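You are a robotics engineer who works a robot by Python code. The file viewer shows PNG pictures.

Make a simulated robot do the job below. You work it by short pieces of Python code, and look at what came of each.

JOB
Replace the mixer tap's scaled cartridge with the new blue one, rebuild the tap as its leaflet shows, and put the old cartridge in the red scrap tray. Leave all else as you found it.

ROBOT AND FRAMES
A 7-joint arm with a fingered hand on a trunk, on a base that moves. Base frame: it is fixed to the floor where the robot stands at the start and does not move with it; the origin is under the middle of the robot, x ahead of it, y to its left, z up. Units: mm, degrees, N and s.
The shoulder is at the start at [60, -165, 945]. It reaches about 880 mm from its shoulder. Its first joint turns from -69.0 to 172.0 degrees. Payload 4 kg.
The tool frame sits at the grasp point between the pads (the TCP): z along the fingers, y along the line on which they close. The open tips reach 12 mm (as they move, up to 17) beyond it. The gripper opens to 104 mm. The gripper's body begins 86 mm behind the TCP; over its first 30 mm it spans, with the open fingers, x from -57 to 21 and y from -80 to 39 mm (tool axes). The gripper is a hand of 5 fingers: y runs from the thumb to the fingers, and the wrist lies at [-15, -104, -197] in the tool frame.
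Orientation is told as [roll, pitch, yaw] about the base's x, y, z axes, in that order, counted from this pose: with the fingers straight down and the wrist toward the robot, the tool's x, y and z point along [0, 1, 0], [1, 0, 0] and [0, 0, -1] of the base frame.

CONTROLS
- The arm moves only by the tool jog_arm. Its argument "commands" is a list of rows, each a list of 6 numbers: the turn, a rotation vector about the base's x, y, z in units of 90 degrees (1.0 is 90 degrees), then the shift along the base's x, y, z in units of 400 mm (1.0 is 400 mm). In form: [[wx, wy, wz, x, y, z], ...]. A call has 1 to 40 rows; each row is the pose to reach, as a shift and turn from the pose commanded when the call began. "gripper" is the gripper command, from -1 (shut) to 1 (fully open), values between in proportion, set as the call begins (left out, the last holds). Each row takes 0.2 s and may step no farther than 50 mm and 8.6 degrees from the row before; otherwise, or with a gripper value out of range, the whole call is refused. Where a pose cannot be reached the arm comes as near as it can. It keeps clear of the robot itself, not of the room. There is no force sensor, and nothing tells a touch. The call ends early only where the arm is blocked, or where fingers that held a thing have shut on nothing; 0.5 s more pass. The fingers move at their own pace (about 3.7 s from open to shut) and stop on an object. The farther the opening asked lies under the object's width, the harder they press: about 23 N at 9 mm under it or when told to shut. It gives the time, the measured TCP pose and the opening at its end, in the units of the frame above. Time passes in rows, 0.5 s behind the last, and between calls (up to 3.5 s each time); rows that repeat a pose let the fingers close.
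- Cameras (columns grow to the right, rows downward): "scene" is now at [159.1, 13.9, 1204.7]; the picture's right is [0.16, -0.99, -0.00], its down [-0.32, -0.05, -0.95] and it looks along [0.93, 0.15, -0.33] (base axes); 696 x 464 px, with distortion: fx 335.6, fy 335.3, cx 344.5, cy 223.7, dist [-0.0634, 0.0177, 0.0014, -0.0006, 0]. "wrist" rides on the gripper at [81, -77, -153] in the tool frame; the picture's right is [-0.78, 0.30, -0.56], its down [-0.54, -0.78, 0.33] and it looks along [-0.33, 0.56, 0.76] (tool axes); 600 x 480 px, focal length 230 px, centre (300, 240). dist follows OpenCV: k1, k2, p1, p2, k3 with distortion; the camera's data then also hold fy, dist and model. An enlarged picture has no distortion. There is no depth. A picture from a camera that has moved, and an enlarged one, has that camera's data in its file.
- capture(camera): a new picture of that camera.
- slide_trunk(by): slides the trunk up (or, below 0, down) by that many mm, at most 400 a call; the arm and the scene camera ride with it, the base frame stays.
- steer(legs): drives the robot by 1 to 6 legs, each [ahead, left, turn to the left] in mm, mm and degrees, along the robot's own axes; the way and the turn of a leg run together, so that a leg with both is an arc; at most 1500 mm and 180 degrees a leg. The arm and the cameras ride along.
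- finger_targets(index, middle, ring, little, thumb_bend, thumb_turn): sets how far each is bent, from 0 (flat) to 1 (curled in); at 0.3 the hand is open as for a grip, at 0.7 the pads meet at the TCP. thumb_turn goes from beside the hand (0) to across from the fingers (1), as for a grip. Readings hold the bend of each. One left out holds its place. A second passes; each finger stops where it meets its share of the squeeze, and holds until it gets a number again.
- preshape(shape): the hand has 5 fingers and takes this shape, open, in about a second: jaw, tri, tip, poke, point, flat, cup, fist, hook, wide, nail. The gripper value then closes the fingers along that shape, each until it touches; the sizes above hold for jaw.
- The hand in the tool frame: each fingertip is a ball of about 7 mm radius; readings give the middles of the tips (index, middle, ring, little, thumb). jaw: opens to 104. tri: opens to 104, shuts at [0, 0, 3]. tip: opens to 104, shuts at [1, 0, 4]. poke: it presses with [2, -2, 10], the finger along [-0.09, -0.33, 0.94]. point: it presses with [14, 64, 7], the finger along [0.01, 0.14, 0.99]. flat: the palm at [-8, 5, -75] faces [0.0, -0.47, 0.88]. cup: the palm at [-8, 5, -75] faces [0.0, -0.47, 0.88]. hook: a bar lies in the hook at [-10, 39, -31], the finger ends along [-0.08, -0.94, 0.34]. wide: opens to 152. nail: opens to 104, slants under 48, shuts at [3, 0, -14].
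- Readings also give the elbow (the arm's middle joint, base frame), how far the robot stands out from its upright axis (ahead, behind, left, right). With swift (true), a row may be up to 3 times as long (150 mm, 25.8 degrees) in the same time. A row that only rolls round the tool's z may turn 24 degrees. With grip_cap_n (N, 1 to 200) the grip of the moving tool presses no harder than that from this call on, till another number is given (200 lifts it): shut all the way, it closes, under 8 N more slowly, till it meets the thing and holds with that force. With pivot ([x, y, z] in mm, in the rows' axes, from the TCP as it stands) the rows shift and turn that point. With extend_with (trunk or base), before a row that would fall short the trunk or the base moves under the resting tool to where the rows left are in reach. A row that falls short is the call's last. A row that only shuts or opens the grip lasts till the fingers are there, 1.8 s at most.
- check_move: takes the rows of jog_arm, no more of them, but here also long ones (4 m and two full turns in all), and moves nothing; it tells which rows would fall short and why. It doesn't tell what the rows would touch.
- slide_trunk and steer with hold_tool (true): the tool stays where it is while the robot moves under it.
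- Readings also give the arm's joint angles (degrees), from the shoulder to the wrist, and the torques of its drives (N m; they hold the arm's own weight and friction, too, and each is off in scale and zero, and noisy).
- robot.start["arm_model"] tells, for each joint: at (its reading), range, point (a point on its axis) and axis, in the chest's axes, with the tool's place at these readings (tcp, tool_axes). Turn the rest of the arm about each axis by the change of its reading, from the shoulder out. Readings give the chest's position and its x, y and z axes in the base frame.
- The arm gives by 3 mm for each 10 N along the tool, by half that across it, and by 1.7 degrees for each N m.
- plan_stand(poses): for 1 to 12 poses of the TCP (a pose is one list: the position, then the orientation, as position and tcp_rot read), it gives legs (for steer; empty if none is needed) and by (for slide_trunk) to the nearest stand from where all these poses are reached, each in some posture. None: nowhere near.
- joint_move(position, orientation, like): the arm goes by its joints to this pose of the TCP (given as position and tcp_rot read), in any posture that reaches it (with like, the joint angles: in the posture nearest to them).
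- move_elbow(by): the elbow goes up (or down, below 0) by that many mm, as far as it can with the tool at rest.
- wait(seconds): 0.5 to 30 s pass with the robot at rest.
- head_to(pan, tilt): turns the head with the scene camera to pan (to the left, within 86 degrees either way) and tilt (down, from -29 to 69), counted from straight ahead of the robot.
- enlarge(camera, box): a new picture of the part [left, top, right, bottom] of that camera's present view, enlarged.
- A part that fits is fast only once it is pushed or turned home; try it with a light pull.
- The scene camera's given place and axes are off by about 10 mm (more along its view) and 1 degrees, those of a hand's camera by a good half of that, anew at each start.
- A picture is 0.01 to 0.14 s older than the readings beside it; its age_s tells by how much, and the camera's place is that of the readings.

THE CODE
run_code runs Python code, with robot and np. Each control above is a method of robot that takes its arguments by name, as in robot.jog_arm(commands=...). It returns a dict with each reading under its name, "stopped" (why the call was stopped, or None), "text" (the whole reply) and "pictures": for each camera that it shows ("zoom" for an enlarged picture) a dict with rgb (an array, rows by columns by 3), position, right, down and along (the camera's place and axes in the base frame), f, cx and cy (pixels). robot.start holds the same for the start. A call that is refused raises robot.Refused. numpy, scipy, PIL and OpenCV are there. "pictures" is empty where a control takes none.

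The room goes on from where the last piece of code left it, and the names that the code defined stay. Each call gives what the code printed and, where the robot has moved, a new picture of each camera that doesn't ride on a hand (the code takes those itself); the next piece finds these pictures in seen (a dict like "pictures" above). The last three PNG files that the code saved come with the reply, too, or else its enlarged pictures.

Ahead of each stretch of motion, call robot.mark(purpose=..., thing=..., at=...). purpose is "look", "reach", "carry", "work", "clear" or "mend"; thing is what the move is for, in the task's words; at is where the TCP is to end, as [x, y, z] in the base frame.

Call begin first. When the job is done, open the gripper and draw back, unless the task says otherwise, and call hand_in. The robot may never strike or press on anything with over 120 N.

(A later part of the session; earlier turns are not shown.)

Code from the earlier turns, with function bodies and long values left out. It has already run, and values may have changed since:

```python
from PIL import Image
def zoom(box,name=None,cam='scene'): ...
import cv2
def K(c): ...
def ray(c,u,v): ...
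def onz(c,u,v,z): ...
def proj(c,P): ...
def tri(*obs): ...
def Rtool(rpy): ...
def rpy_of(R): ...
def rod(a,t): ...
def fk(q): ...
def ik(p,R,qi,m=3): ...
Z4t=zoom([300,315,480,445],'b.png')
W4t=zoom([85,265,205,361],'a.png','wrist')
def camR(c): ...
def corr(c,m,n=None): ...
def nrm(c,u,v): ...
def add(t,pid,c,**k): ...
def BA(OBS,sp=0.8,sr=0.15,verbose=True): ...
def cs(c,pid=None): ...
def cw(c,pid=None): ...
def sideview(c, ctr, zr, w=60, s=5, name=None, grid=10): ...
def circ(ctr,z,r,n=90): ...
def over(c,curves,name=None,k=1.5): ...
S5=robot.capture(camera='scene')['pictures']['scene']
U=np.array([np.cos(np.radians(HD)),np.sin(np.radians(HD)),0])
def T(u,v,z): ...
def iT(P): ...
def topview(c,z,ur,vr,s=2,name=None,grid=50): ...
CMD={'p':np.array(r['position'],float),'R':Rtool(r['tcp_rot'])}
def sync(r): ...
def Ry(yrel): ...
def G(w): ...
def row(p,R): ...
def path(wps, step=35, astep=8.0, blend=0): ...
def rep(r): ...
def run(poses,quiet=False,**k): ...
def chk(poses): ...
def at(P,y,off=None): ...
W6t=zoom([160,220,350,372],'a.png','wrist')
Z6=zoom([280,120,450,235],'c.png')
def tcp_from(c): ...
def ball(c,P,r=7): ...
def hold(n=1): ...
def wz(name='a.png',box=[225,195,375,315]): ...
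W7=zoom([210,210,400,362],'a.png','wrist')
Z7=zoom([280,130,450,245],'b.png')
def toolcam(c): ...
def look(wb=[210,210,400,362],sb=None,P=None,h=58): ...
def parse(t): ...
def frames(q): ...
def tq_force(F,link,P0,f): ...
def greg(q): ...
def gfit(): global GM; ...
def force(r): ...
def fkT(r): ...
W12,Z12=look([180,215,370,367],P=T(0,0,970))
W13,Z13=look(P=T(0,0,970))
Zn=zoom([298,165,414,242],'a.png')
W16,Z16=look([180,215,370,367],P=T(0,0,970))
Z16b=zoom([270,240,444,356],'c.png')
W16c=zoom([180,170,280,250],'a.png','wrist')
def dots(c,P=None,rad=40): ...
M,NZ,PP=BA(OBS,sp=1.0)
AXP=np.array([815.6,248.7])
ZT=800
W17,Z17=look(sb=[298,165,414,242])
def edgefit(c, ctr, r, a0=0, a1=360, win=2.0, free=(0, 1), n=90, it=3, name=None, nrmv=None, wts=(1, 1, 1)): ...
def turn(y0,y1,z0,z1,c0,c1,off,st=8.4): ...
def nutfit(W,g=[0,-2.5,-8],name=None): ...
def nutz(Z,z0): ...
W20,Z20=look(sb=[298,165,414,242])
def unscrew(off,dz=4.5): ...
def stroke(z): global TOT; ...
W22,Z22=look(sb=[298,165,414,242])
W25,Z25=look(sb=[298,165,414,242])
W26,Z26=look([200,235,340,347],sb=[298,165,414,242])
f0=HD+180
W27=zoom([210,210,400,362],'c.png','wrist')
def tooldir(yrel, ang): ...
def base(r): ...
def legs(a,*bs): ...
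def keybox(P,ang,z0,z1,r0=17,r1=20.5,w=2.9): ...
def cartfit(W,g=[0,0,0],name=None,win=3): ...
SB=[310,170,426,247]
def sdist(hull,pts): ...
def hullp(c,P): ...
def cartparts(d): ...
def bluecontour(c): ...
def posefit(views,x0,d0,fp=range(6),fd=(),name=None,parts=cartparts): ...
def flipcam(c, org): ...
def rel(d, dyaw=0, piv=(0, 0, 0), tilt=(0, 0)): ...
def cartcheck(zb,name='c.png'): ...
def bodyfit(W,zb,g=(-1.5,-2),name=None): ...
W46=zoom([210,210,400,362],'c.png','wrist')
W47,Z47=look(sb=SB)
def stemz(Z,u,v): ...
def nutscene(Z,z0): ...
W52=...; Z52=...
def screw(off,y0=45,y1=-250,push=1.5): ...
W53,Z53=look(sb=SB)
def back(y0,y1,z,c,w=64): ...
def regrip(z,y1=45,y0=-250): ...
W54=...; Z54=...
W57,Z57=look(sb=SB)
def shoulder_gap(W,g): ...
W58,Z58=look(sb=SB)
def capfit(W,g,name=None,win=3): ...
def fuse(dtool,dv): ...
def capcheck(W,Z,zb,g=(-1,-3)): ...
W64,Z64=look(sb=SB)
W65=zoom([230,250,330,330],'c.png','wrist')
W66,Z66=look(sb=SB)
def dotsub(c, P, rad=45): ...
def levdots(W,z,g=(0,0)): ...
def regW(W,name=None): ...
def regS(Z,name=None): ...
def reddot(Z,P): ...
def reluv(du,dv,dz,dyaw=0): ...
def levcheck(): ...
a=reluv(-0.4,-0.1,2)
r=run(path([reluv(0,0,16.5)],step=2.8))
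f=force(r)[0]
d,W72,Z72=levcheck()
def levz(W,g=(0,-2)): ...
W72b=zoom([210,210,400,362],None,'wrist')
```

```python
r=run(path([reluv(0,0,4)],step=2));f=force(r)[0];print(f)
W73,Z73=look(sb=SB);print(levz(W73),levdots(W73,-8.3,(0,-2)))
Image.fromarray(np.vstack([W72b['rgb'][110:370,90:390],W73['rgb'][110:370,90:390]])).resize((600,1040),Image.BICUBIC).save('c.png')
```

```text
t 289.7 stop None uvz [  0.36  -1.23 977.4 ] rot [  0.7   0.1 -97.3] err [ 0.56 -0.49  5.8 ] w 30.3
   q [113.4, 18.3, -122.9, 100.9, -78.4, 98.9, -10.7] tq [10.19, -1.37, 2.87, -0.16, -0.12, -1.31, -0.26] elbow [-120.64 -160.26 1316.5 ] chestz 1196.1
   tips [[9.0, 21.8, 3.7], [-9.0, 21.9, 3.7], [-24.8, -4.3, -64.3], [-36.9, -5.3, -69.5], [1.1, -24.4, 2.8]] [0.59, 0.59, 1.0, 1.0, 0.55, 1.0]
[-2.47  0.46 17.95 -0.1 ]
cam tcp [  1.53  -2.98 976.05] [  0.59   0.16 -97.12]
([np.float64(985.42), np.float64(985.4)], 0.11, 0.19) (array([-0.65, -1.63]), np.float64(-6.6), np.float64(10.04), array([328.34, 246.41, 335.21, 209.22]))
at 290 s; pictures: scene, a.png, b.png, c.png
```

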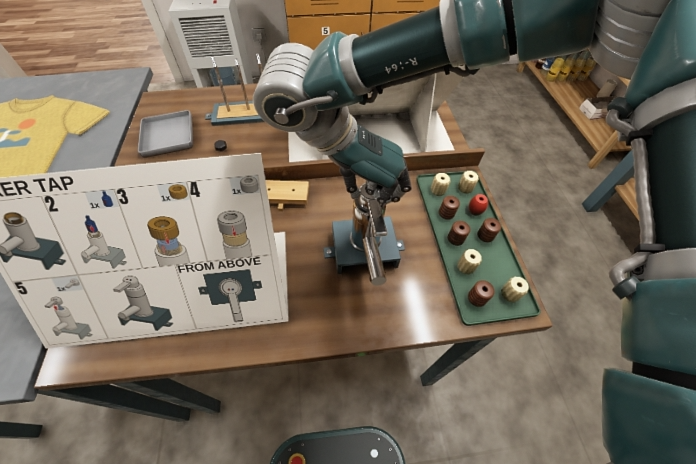

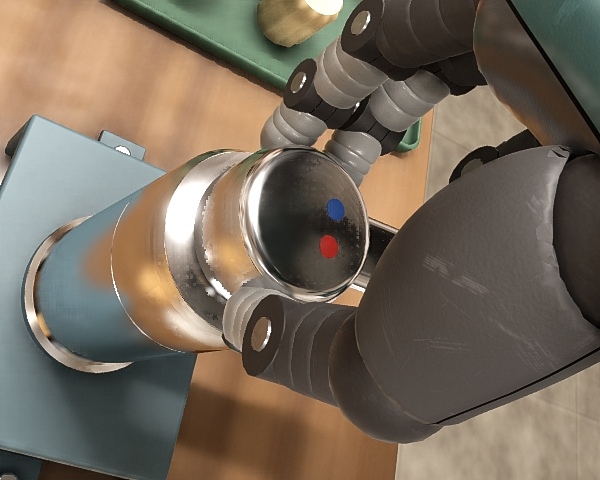

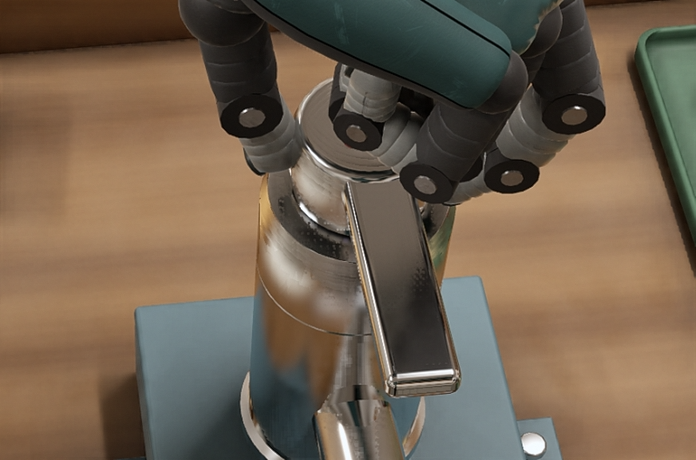

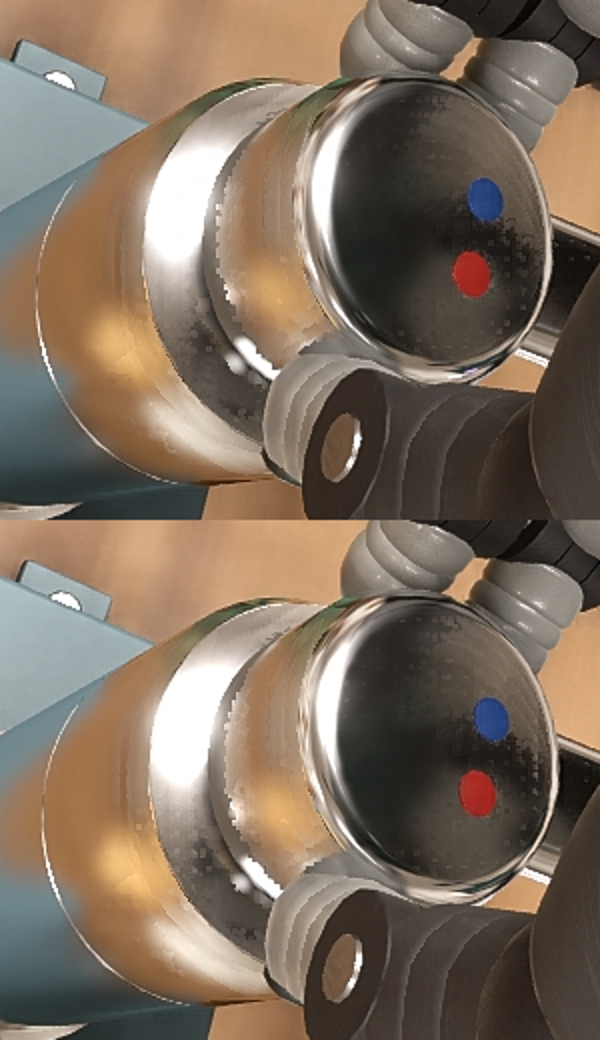

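```python
r=run(path([reluv(0,0,-9.8)],step=3.3));f=force(r)[0];print(f)
W74,Z74=look(sb=SB);print(levz(W74),levdots(W74,-8.3,(0,-2)))
Image.fromarray(np.vstack([W73['rgb'][110:370,90:390],W74['rgb'][110:370,90:390]])).resize((600,1040),Image.BICUBIC).save('c.png')
```

```text
t 290.6 stop None uvz [ -1.05  -1.83 979.6 ] rot [  0.3   0.2 -97.2] err [-0.24 -1.79 -1.8 ] w 29.8
   q [113.7, 18.5, -122.8, 101.2, -78.1, 99.1, -10.7] tq [17.82, -0.05, 5.47, -0.96, -0.48, 0.76, -0.06] elbow [-116.95 -157.98 1318.5 ] chestz 1195.6
   tips [[9.0, 21.8, 3.7], [-9.0, 21.9, 3.7], [-24.8, -4.3, -64.3], [-36.9, -5.3, -69.5], [1.1, -25.7, 3.6]] [0.58, 0.59, 1.0, 1.0, 0.55, 1.0]
[-0.51  0.77  0.38 -0.05]
cam tcp [  0.91  -3.63 978.74] [  0.29   0.18 -97.18]
([np.float64(986.23), np.float64(986.32)], 0.04, 0.08) (array([-0.18, -2.24]), np.float64(-6.8), np.float64(9.94), array([326.39, 247.47, 333.16, 210.46]))
at 291 s; pictures: scene, a.png, b.png, c.png
```

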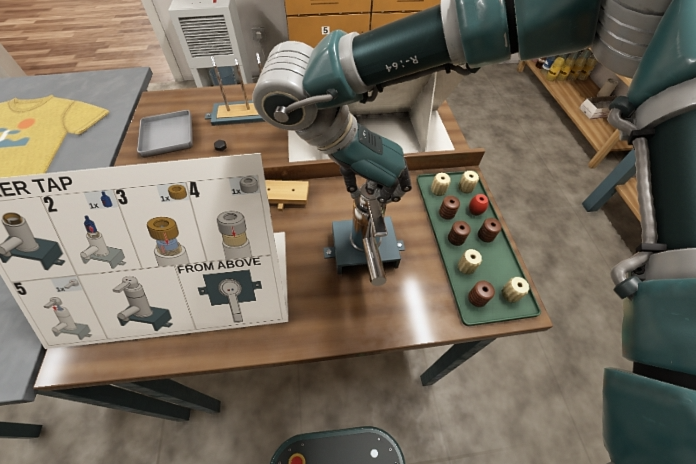

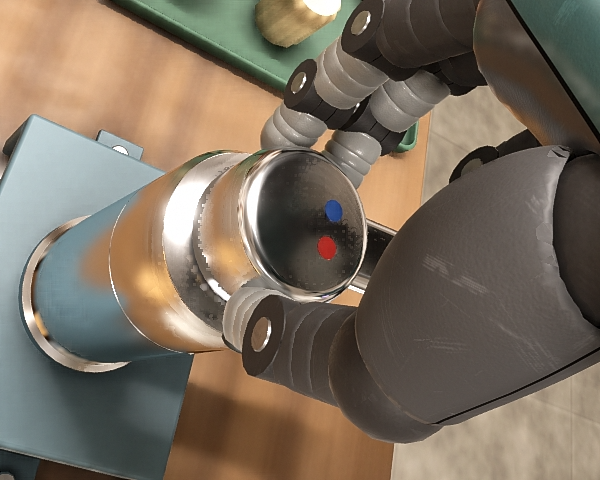

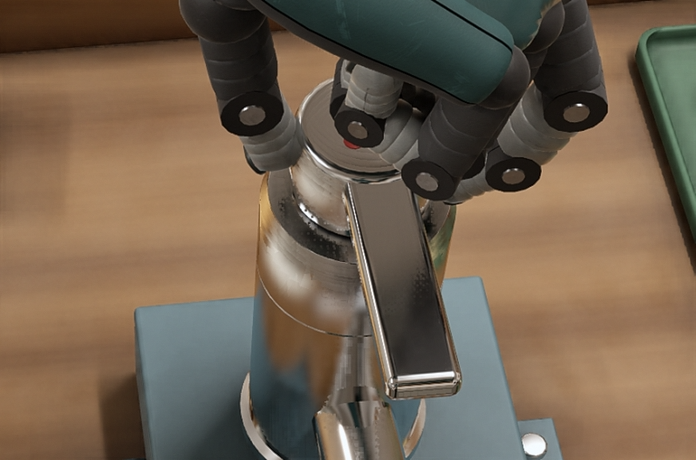

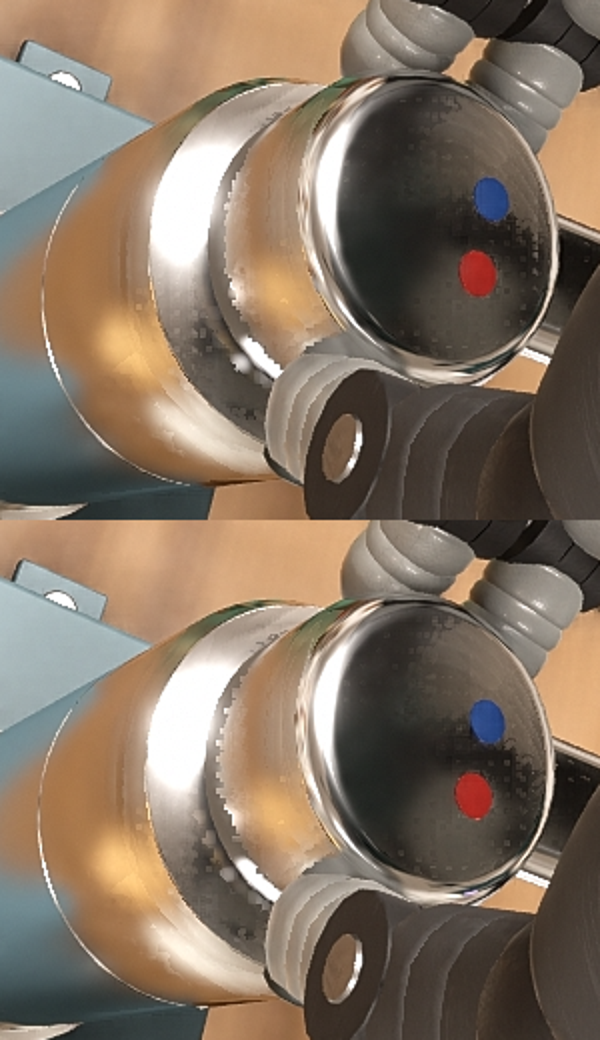

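```python
r=run(path([reluv(0,0,-1.6)],step=3.3));f=force(r)[0];print(f)
W75,Z75=look(sb=SB);print(levz(W75),levdots(W75,-8.3,(0,-2)))
Image.fromarray(np.vstack([W74['rgb'][110:370,90:390],W75['rgb'][110:370,90:390]])).resize((600,1040),Image.BICUBIC).save('c.png')
```

```text
t 291.1 stop None uvz [  0.18  -1.48 980.4 ] rot [  0.3   0.1 -97.2] err [ 0.56 -0.79 -2.6 ] w 29.8
   q [113.8, 18.5, -122.7, 101.3, -78.0, 99.2, -10.7] tq [18.77, 0.37, 5.73, -1.23, -0.49, 0.97, -0.06] elbow [-120.39 -158.   1319.6 ] chestz 1195.8
   tips [[9.0, 21.8, 3.7], [-9.3, 22.6, 3.4], [-24.8, -4.3, -64.3], [-36.9, -5.3, -69.5], [1.1, -25.7, 3.6]] [0.58, 0.59, 1.0, 1.0, 0.55, 1.0]
[-0.33  0.77 -1.6  -0.03]
cam tcp [  1.02  -4.21 979.93] [  0.25   0.16 -97.02]
([np.float64(987.52), np.float64(987.67)], 0.07, 0.22) (array([ 0.02, -2.33]), np.float64(-6.37), np.float64(9.9), array([325.55, 247.52, 332.55, 210.73]))
at 291 s; pictures: scene, a.png, b.png, c.png
```

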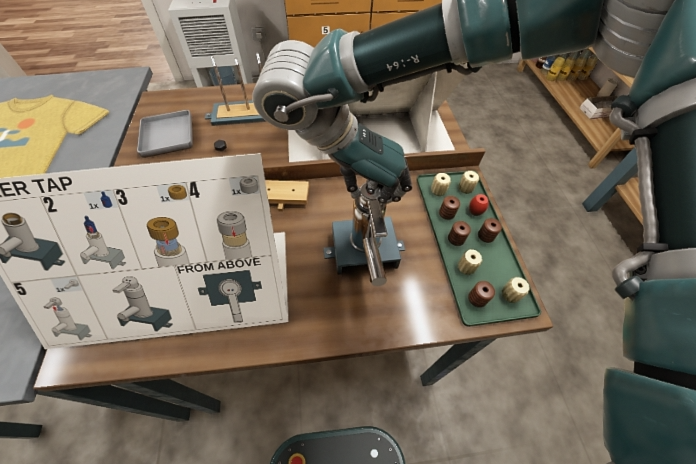

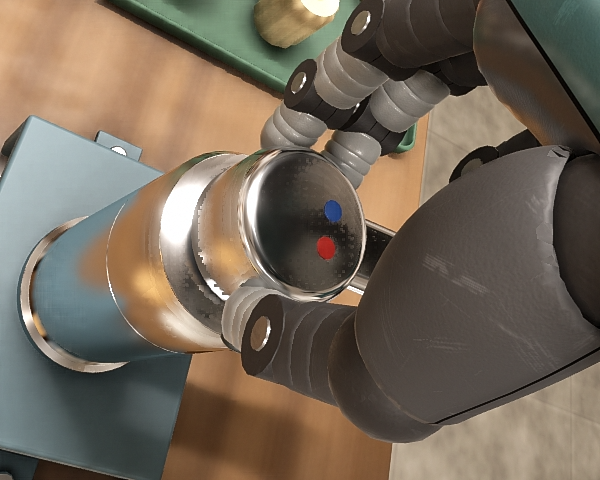

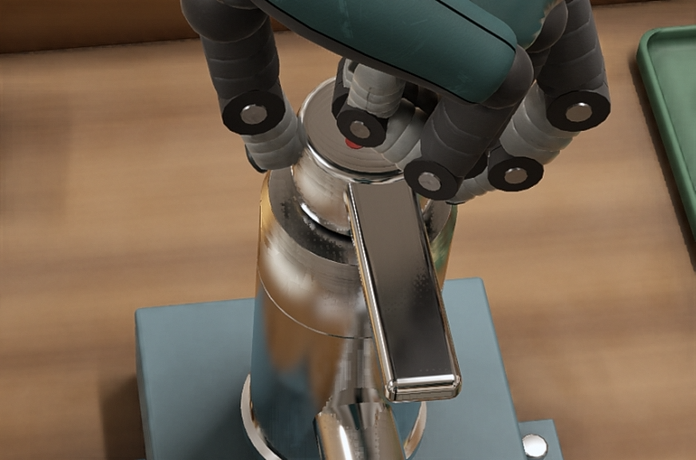

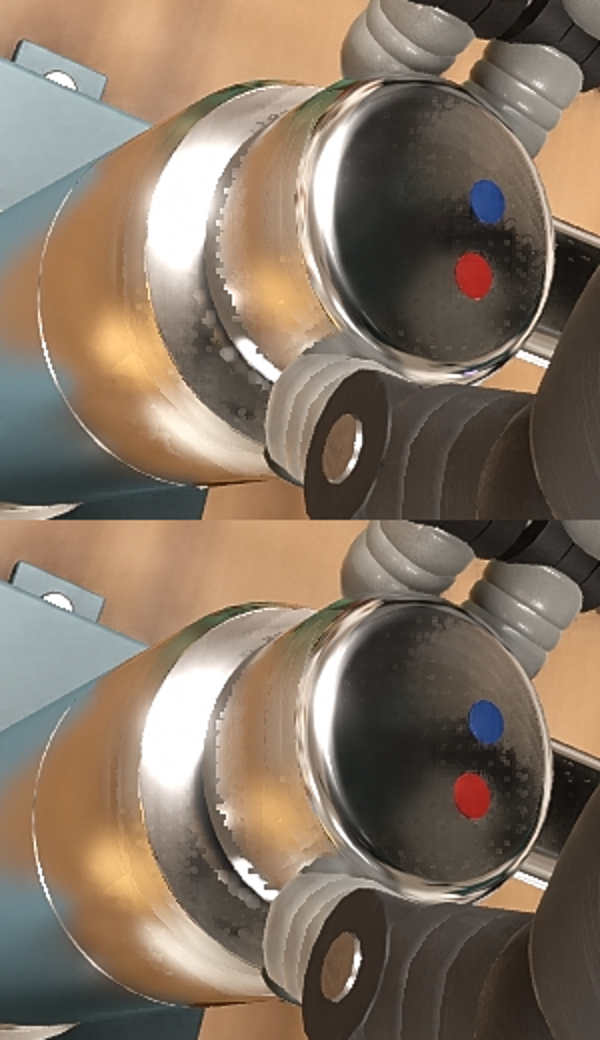

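```python
def levpose(W,Z,zg,g=(0,-2),name=None):
    c=cw(W);a=np.degrees(np.arctan2(*(c['position'][:2]-AXP)[::-1]))
    b,e=edgefit(c,T(0,0,956.7),25.6,[(a-70,a+60)],win=1.5,free=(0,1));w=dict(c);w['position']=c['position']-np.r_[b[:2]-AXP,0]
    c=cs(Z);b,e1=edgefit(c,T(0,0,956.7),25.6,[(f0-110,f0-15)],win=1.3,free=(0,1),n=200,name=name);s=dict(c);s['position']=c['position']-np.r_[b[:2]-AXP,0]
    dd=levdots(W,-8.3,g)[3];P=onz(w,(dd[0]+dd[2])/2,(dd[1]+dd[3])/2,zg)+7*U
    ims=sideview(s,AXP,(935,1005),w=35,s=7)
    return iT(P),e,e1,ims,sideview(w,AXP,(915,1015),w=35,s=7)
o=[levpose(W7,Z7,985.3,(1,0)),levpose(W72b,Z72,985.3),levpose(W73,Z73,985.3,name='c.png'),levpose(W74,Z74,985.3),levpose(W75,Z75,985.3)]
for x in o: print(x[:3])
def plan(c,z):
    return topview(c,z,(-100,35),(-35,35),6,None,500)
def regS2(Z):
    c=cs(Z);b,e1=edgefit(c,T(0,0,924.3),27.35,[(f0-95,f0-12)],win=1.5,free=(0,1),n=200);s=dict(c);s['position']=c['position']-np.r_[b[:2]-AXP,0];return s
ims=[plan(regS2(Z),985) for Z in (Z7,Z72,Z73,Z75)]
im=np.hstack(ims)
for k in range(4):
    cv2.circle(im,(210+420*k,210),int(17.5*6),(0,255,0),1);cv2.rectangle(im,(420*k+210-54,210+120),(420*k+210+54,210+6*87),(0,255,0),1)
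Image.fromarray(im).save('a.png')
```

```text
(array([  0.08,   0.54, 985.3 ]), 0.11, 0.16)
(array([ -0.29,  -0.72, 985.3 ]), 0.1, 0.08)
(array([  0.29,  -0.5 , 985.3 ]), 0.13, 0.07)
(array([ -0.33,  -0.76, 985.3 ]), 0.08, 0.07)
(array([ -1.19,  -1.4 , 985.3 ]), 0.09, 0.1)
at 291 s; pictures: c.png, a.png
```

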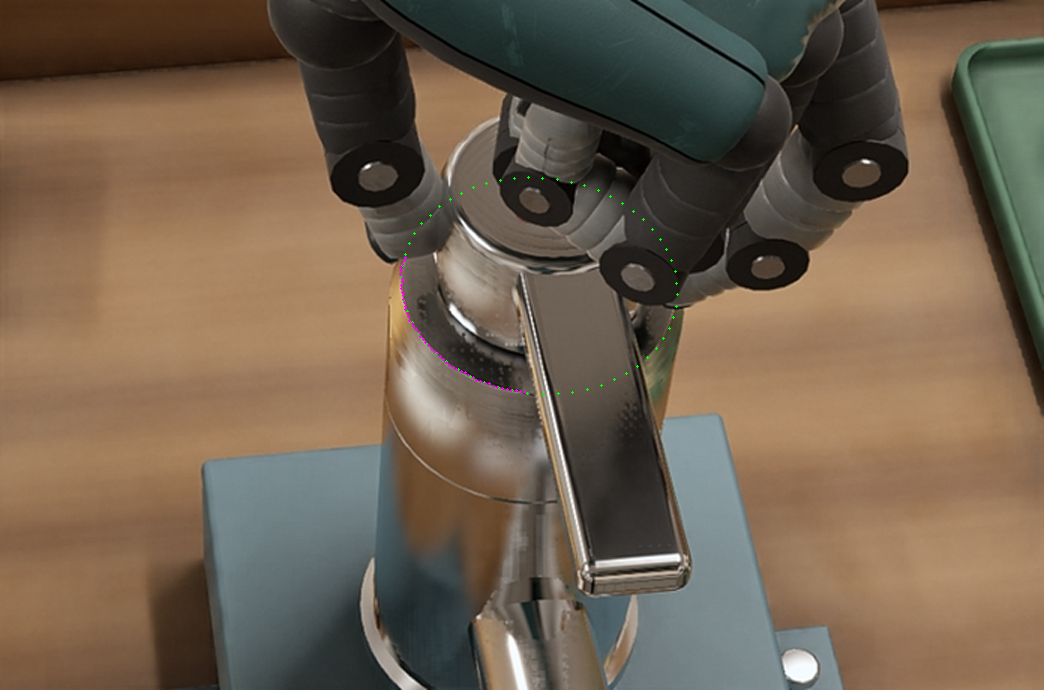

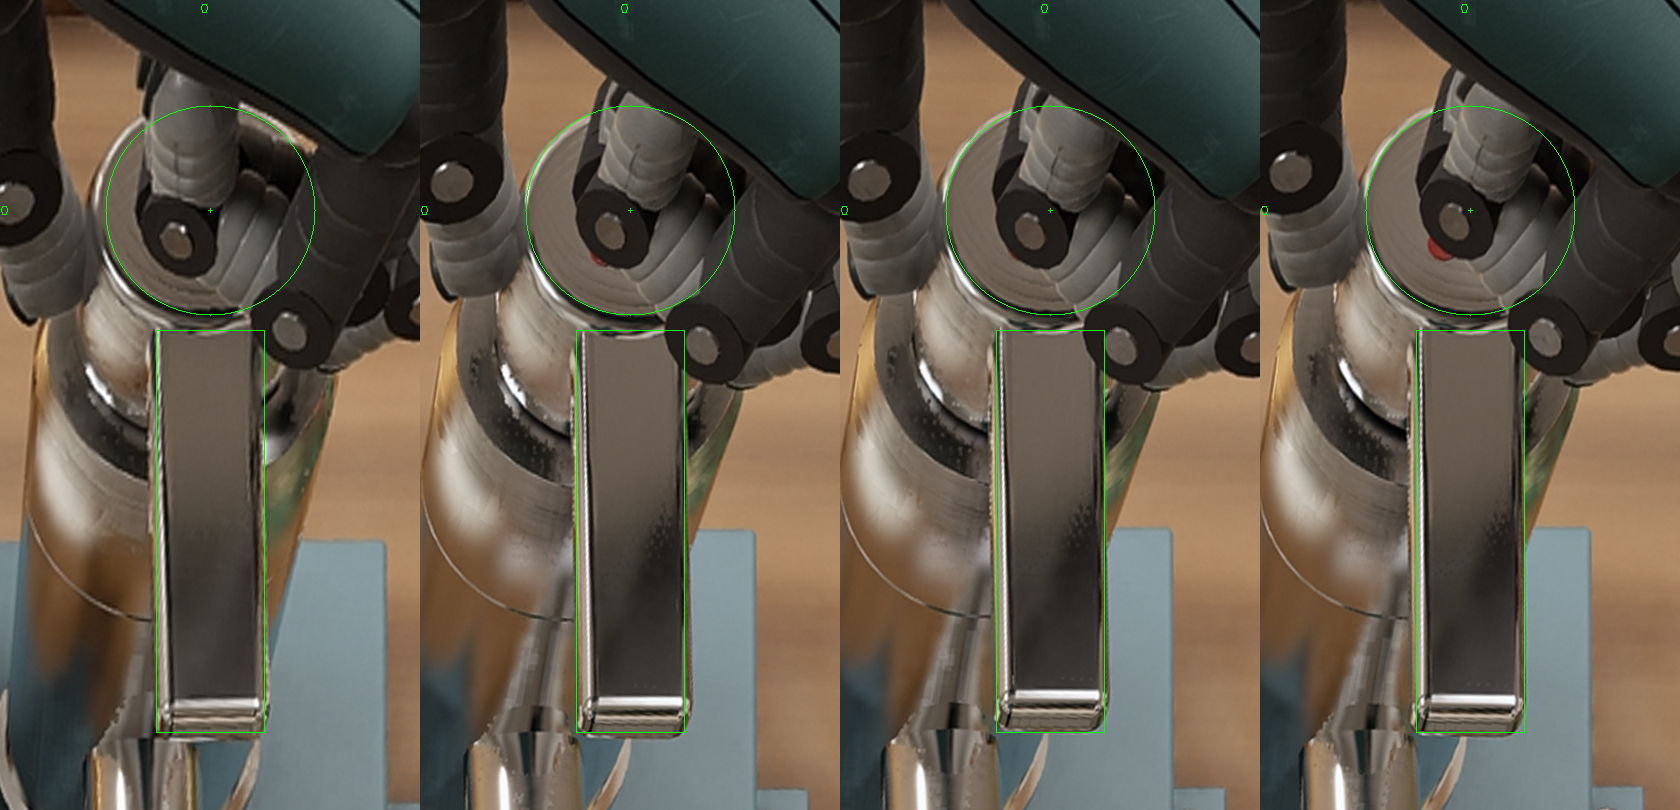

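```python
def stempos(Z,zs=977.5):
    s=regS2(Z);im=topview(s,zs,(-14,14),(-14,14),10,None,500);cv2.rectangle(im,(140-44,140-44),(140+44,140+44),(0,255,0),1);return im
row1=[stempos(Z) for Z in (Z12,Zn,Z16,Z17,Z20,Z22)]
row2=[stempos(Z) for Z in (Z25,Z26,Z47,Z52,Z54,Z58)]
Image.fromarray(np.vstack([np.hstack(row1),np.hstack(row2)])).save('a.png')
def crop(c,u,v,h=40,k=6): return cv2.resize(c['rgb'][v-h:v+h,u-h:u+h],None,fx=k,fy=k,interpolation=cv2.INTER_CUBIC)
Image.fromarray(np.vstack([np.hstack([crop(Z16b,290,293),crop(W16c,95,207)]),np.hstack([crop(Z4t,349,240),crop(W4t,143,370)])])).save('b.png')
print(tri((cs(Z16b,'s16'),295,293),(cw(W16c,'w16'),93,207)),PP['red2'],PP['blue2'])
ims=[plan(regS2(Z),985) for Z in (Z4t,Z6,Z7,Z74)]
im=np.hstack(ims)
for k in range(4):
    cv2.circle(im,(210+420*k,210),int(17.5*6),(0,255,0),1);cv2.rectangle(im,(420*k+210-54,210+120),(420*k+210+54,210+6*87),(0,255,0),1)
Image.fromarray(im).save('c.png')
```

```text
(array([674.46, 187.61, 829.31]), [0.3, 0.3]) [646.59 261.81 825.49] [656.45 264.41 826.22]
at 291 s; pictures: a.png, b.png, c.png
```

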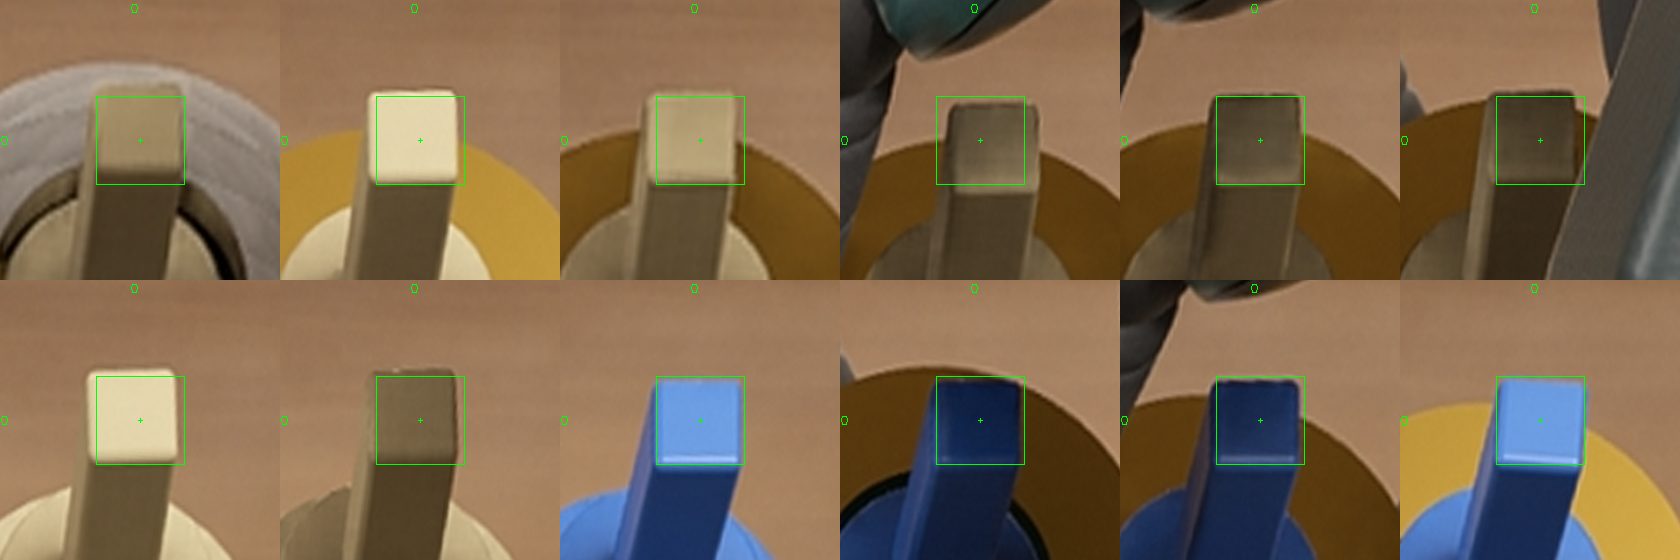

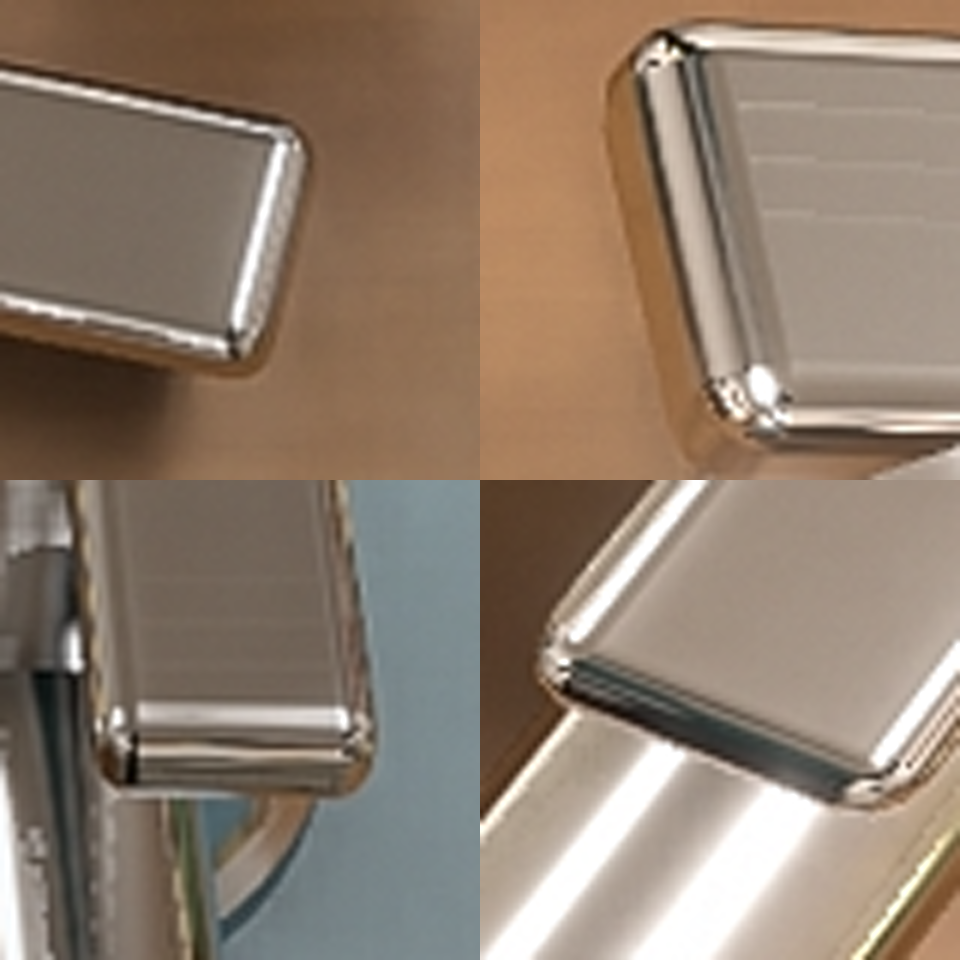

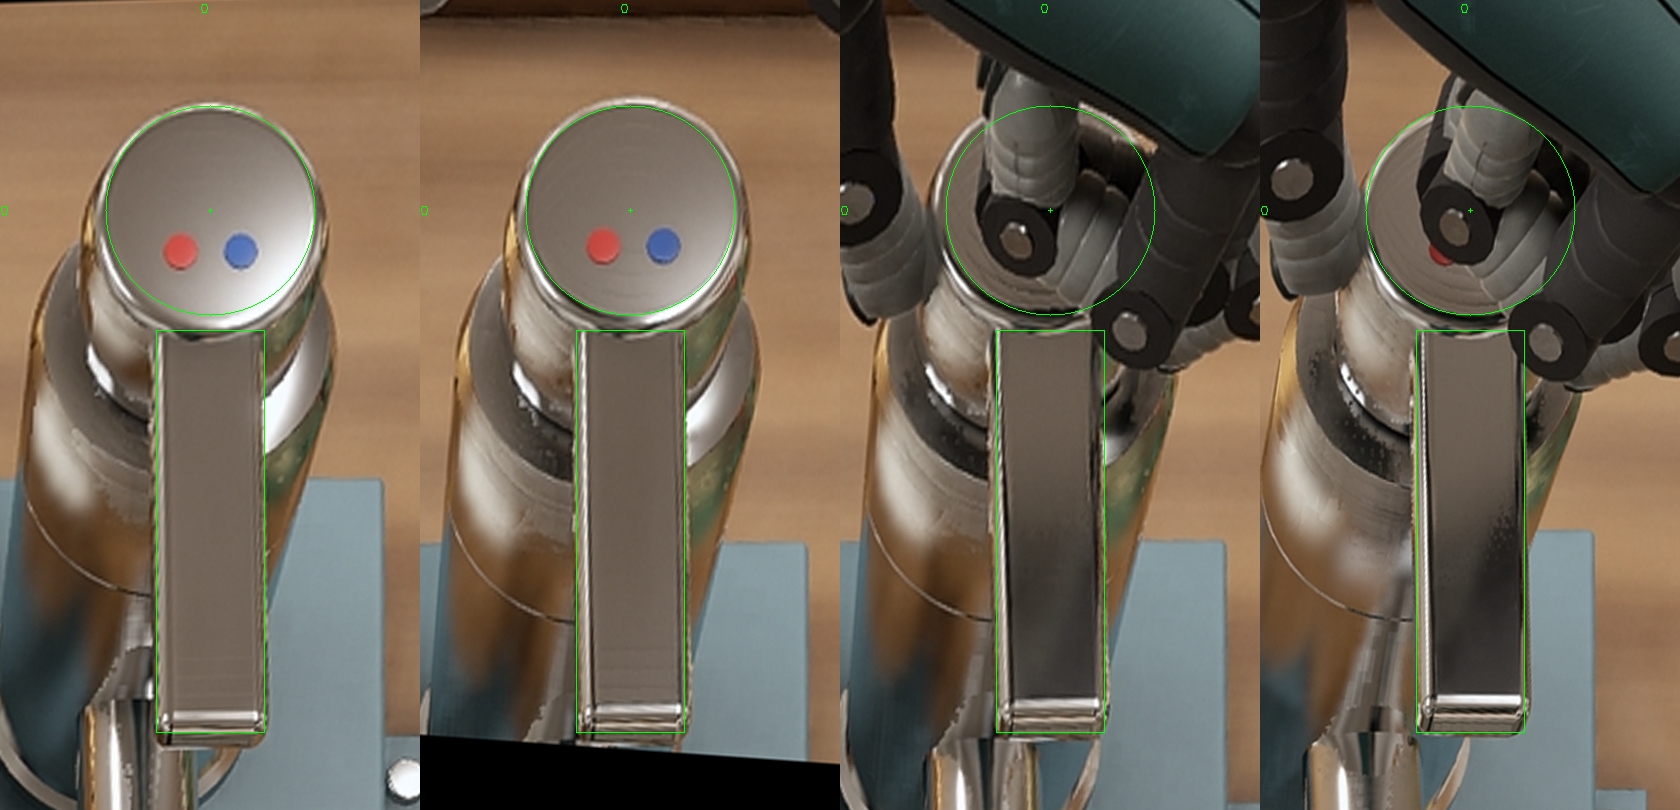

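```python
def levw(W,zg=985.3):
    c=cw(W);a=np.degrees(np.arctan2(*(c['position'][:2]-AXP)[::-1]));out=[]
    d=dotsub(W,proj(c,T(-7,0,zg))[0],int(45*W['f']/726))
    for z,r_,win in ((956.7,25.6,1.8),(924.3,27.35,2)):
        b,e=edgefit(c,T(0,0,z),r_,[(a-60,a+55)],win=win,free=(0,1));w=dict(c);w['position']=c['position']-np.r_[b[:2]-AXP,0]
        A=iT(onz(w,*d[0],zg));B=iT(onz(w,*d[1],zg));out+=[(A+B)[:2]/2+[7,0],e]
    return out,round(np.degrees(np.arctan2((B-A)[0],-(B-A)[1])),2)
for n,W in (('start free',W6t),('start gripped',W7),('9N',W72b),('18N',W73),('0N',W74),('pull',W75)): print(n,levw(W))
a=Z6['rgb'][200:460,230:400];b=Z7['rgb'][160:420,230:400]
Image.fromarray(np.hstack([a,b,(a//2+b//2)])).resize((170*3*3,260*3),Image.BICUBIC).save('a.png')
print(Z6['cy'],Z7['cy'],Z6['cx'],Z7['cx'])
g=lambda x:cv2.cvtColor(x,cv2.COLOR_RGB2GRAY).astype(np.float32)
for nm,(x0,x1,y0,y1) in {'block':(10,110,225,330),'beads':(570,690,205,400),'stand':(170,245,375,450),'lever end':(308,378,420,459)}.items():
    A=g(Z6['rgb'])[y0:y1,x0:x1];Wm=np.array([[1,0,x0],[0,1,y0-40]],np.float32)
    cc,Wm=cv2.findTransformECC(A,g(Z7['rgb']),Wm,cv2.MOTION_TRANSLATION,(3,100,1e-5),None,3);print(nm,Wm[:,2]-[x0,y0-40],round(cc,3))
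```

```text
start free ([array([-0.19, -0.36]), 0.12, array([-0.04, -0.7 ]), 0.1], np.float64(0.39))
start gripped ([array([0.14, 0.45]), 0.13, array([0.29, 0.19]), 0.12], np.float64(1.12))
9N ([array([-0.36, -0.74]), 0.1, array([-0.24, -1.13]), 0.12], np.float64(-0.13))
18N ([array([ 0.22, -0.56]), 0.15, array([ 0.45, -0.77]), 0.13], np.float64(-0.47))
0N ([array([-0.34, -0.82]), 0.13, array([-0.33, -1.21]), 0.09], np.float64(-0.28))
pull ([array([-1.24, -1.44]), 0.08, array([-1.25, -1.77]), 0.11], np.float64(-0.57))
415.0 375.0 265.4 265.3
block [-0.31 -0.22] 0.999
beads [ 0.1  -0.28] 0.999
stand [-0.17 -0.06] 0.997
lever end [-0.53 -1.39] 0.784
at 291 s; pictures: a.png
```

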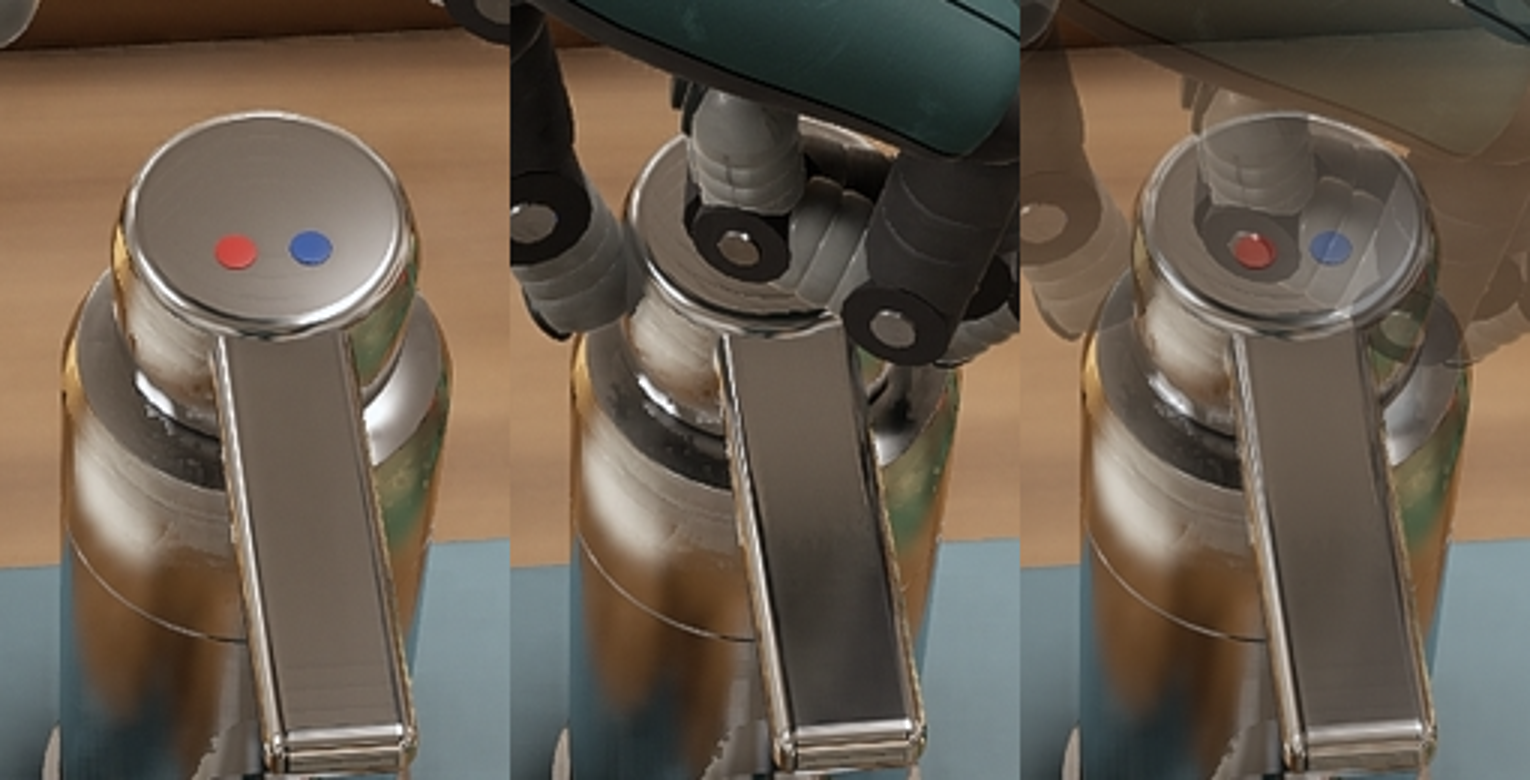

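```python
def stemblue(Z):
    im=Z['rgb'].astype(float);q=(im[...,2]-im[...,0])/(im.sum(2)+20)
    def cross(p,th=0.0):
        i=np.where((p[:-1]<th)!=(p[1:]<th))[0];return i+(th-p[i])/(p[i+1]-p[i])
    top=cross(q[110:150,358:368].mean(1));top=110+top[0];y0=int(top)+5
    lr=330+cross(q[y0:y0+10,330:400].mean(0));return (lr[0]+lr[-1])/2,top
ref=g(Z47['rgb'])
for n,Z in (('Z47',Z47),('Z52',Z52),('Z53',Z53),('Z54',Z54),('Z58',Z58),('Z66',Z66)):
    x0,x1,y0,y1=110,190,285,345;Wm=np.array([[1,0,x0],[0,1,y0]],np.float32)
    cc,Wm=cv2.findTransformECC(ref[y0:y1,x0:x1],g(Z['rgb']),Wm,cv2.MOTION_TRANSLATION,(3,100,1e-5),None,3);sh=Wm[:,2]-[x0,y0]
    print(n,sh,np.array(stemblue(Z))-sh)
def stemw(W,zs=977.5):
    c=cw(W);a=np.degrees(np.arctan2(*(c['position'][:2]-AXP)[::-1]));b,e=edgefit(c,T(0,0,924.3),27.35,[(a-60,a+55)],win=3,free=(0,1));w=dict(c);w['position']=c['position']-np.r_[b[:2]-AXP,0]
    im=topview(w,zs,(-10,10),(-10,10),14,None,500);cv2.rectangle(im,(140-61,140-61),(140+61,140+61),(0,255,0),1);return im
Image.fromarray(np.vstack([np.hstack([stemw(W) for W in (W12,W13,W16,W17,W26,W27)]),np.hstack([stemw(W) for W in (W46,W52,W54,W57,W64,W65)])])).save('a.png')
```

```text
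Z47 [0.   0.02] [358.08 126.56]
Z52 [ 2.23 19.41] [356.99 109.19]
Z53 [4.26 1.36] [360.85 128.59]
Z54 [2.9  1.76] [360.21 128.27]
Z58 [ 2.67 -1.18] [361.77 127.01]
Z66 [ 4.54 -1.52] [362.49 126.74]
at 291 s; pictures: a.png
```

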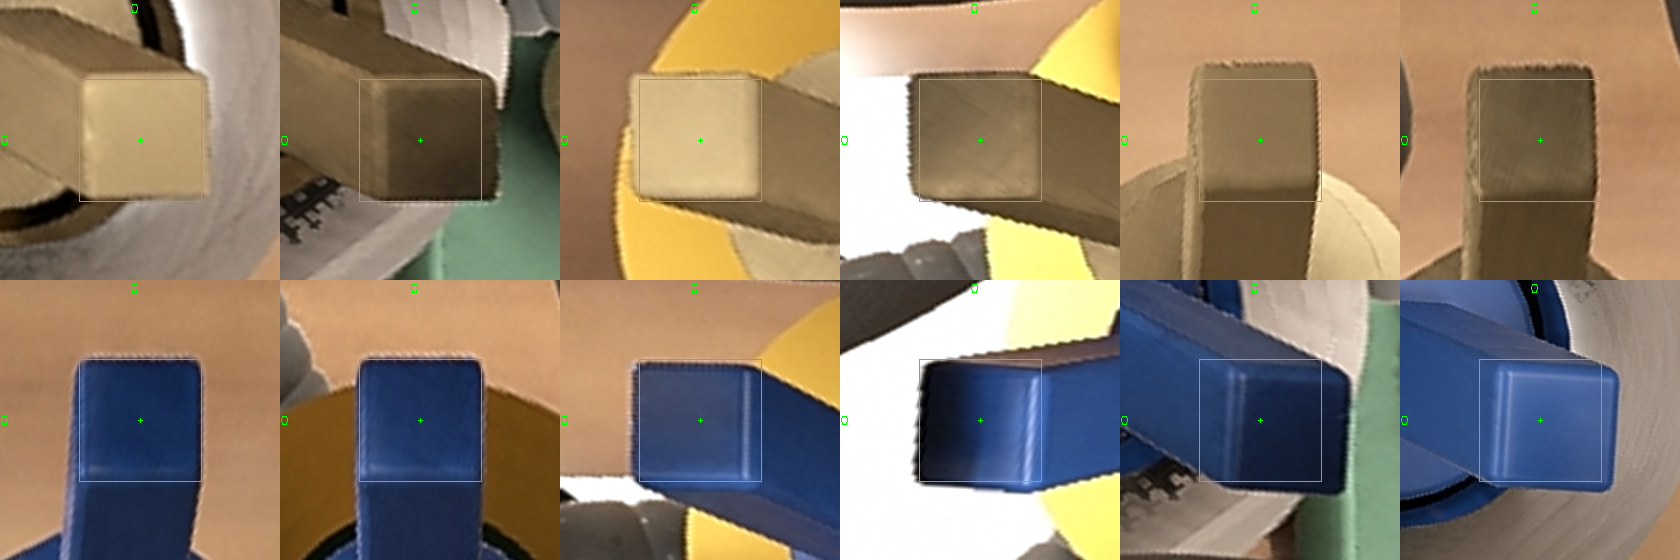

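```python
r=run(path([reluv(0.2,0.4,14.4)],step=3));f=force(r)[0];print(f)
W76=zoom([210,210,400,362],None,'wrist');print(levw(W76),levdots(W76,-8.3,(0,-2)))
robot.mark(purpose='clear',thing='tap lever',at=list(T(0,0,1040)))
r=run(path([reluv(0,0,-7.5)],step=4),quiet=True);print(force(r)[0])
r=run(hold(1),gripper=G(66));print(force(r)[0])
W77,Z77=look(sb=SB);print(levw(W77))
```

```text
t 292.4 stop None uvz [  0.74  -0.16 977.3 ] rot [  0.5   0.1 -97.4] err [0.33 0.17 8.7 ] w 30.3
   q [113.0, 18.0, -122.8, 100.4, -78.6, 99.1, -10.6] tq [8.96, -2.06, 2.71, 0.16, 0.01, -2.07, -0.27] elbow [-117.91 -155.7  1314.3 ] chestz 1196.1
   tips [[9.0, 21.8, 3.7], [-10.0, 21.9, 3.7], [-24.8, -4.3, -64.3], [-36.9, -5.3, -69.5], [0.4, -25.4, 2.5]] [0.58, 0.59, 1.0, 1.0, 0.55, 1.0]
[-3.96 -0.74 21.61 -0.07]
([array([ 0.51, -0.37]), 0.09, array([ 0.85, -0.55]), 0.17], np.float64(-0.34)) (array([-1.43, -0.59]), np.float64(-6.98), np.float64(10.11), array([331.95, 244.13, 338.53, 206.8 ]))
[-2.51 -1.54  6.54 -0.  ]
t 295.4 stop None uvz [  0.12   0.16 973.4 ] rot [  0.1   0.1 -97.3] err [-0.37  0.07 -2.7 ] w 64.8
   q [113.0, 18.2, -122.7, 101.2, -78.4, 98.9, -10.1] tq [17.3, -0.29, 5.66, -0.74, -0.22, 0.76, -0.05] elbow [-115.85 -156.42 1312.7 ] chestz 1195.3
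   tips [[9.3, 40.2, 4.4], [-8.9, 39.9, 3.5], [-24.9, -6.7, -56.2], [-37.0, -8.7, -60.8], [-0.5, -41.4, 3.0]] [0.45, 0.45, 0.95, 0.96, 0.46, 0.99]
[ 0.03 -0.1   0.54  0.02]
cam tcp [  0.23  -0.96 972.78] [  0.2    0.17 -97.07]
([array([-0.2, -0.5]), 0.12, array([ 0.  , -0.76]), 0.13], np.float64(-1.54))
at 295 s; pictures: scene, a.png, b.png
```

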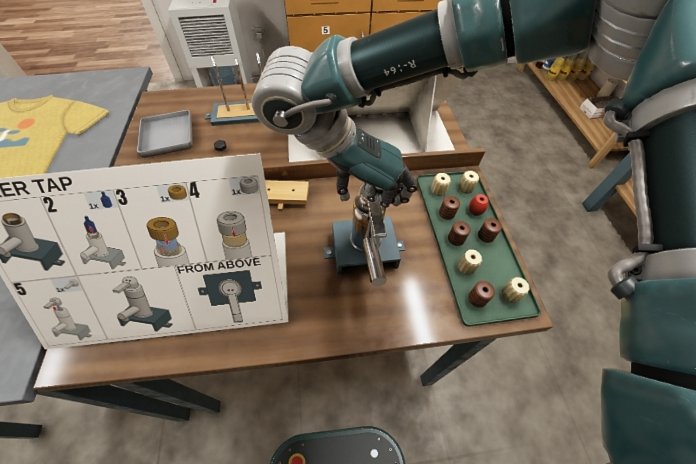

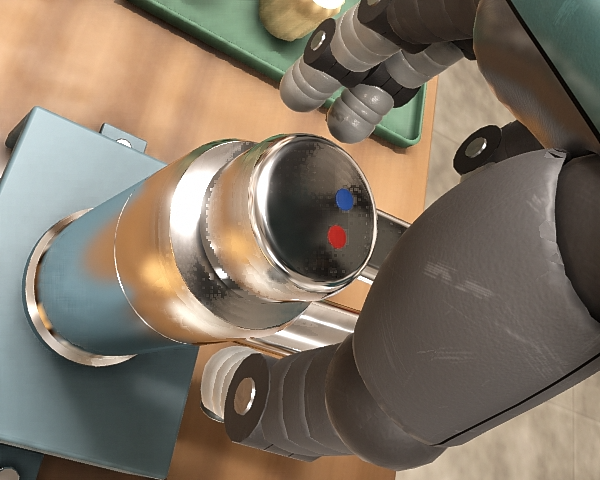

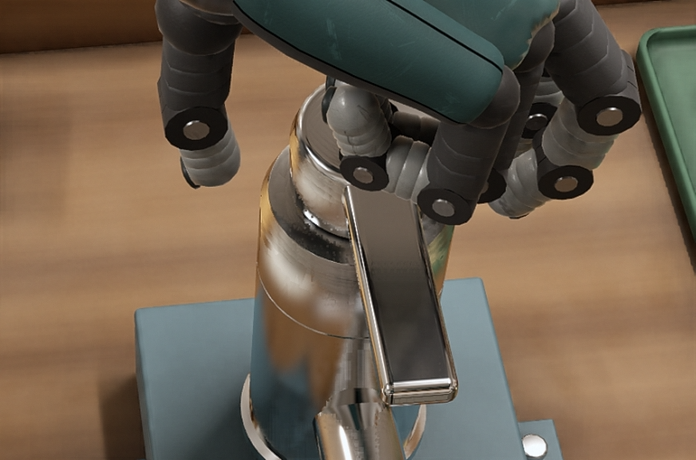

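```python
p=CMD['p'].copy()
ps=path([(p+[0,0,60],CMD['R'],20),at(T(-90,-110,1170),-60)],blend=1)
robot.mark(purpose='clear',thing='mixer tap',at=list(ps[-1][0]))
r=run(ps,gripper=1)
Z78=zoom([280,170,454,286],'a.png');Z79=zoom(SB)
im=np.hstack([plan(regS2(Z),985) for Z in (Z6,Z79)])
for k in range(2):
    cv2.circle(im,(210+420*k,210),int(17.5*6),(0,255,0),1);cv2.rectangle(im,(420*k+210-54,210+120),(420*k+210+54,210+6*87),(0,255,0),1)
Image.fromarray(im).save('b.png')
S80=robot.capture(camera='scene')['pictures']['scene']
Image.fromarray(np.hstack([topview(cs(S),ZT,(-230,650),(-350,620),0.8,None,200) for S in (S5,S80)])).save('c.png')
```

```text
t 298.2 stop None uvz [ -91.66 -110.34 1168.8 ] rot [  0.4   0.1 -59.8] err [-1.37 -1.69 -1.2 ] w 99.4
   q [146.8, 50.4, -116.6, 129.9, -81.3, 107.4, -54.9] tq [10.7, -5.43, 5.26, -2.36, -0.62, 0.57, -0.08] elbow [-290.52 -315.04 1383.6 ] chestz 1195.7
   tips [[8.6, 58.7, 3.0], [-7.8, 59.4, 4.1], [-24.9, -6.7, -56.2], [-37.0, -8.7, -60.8], [0.2, -59.2, 2.4]] [0.3, 0.3, 0.95, 0.96, 0.33, 0.97]
at 298 s; pictures: scene, a.png, b.png, c.png
```

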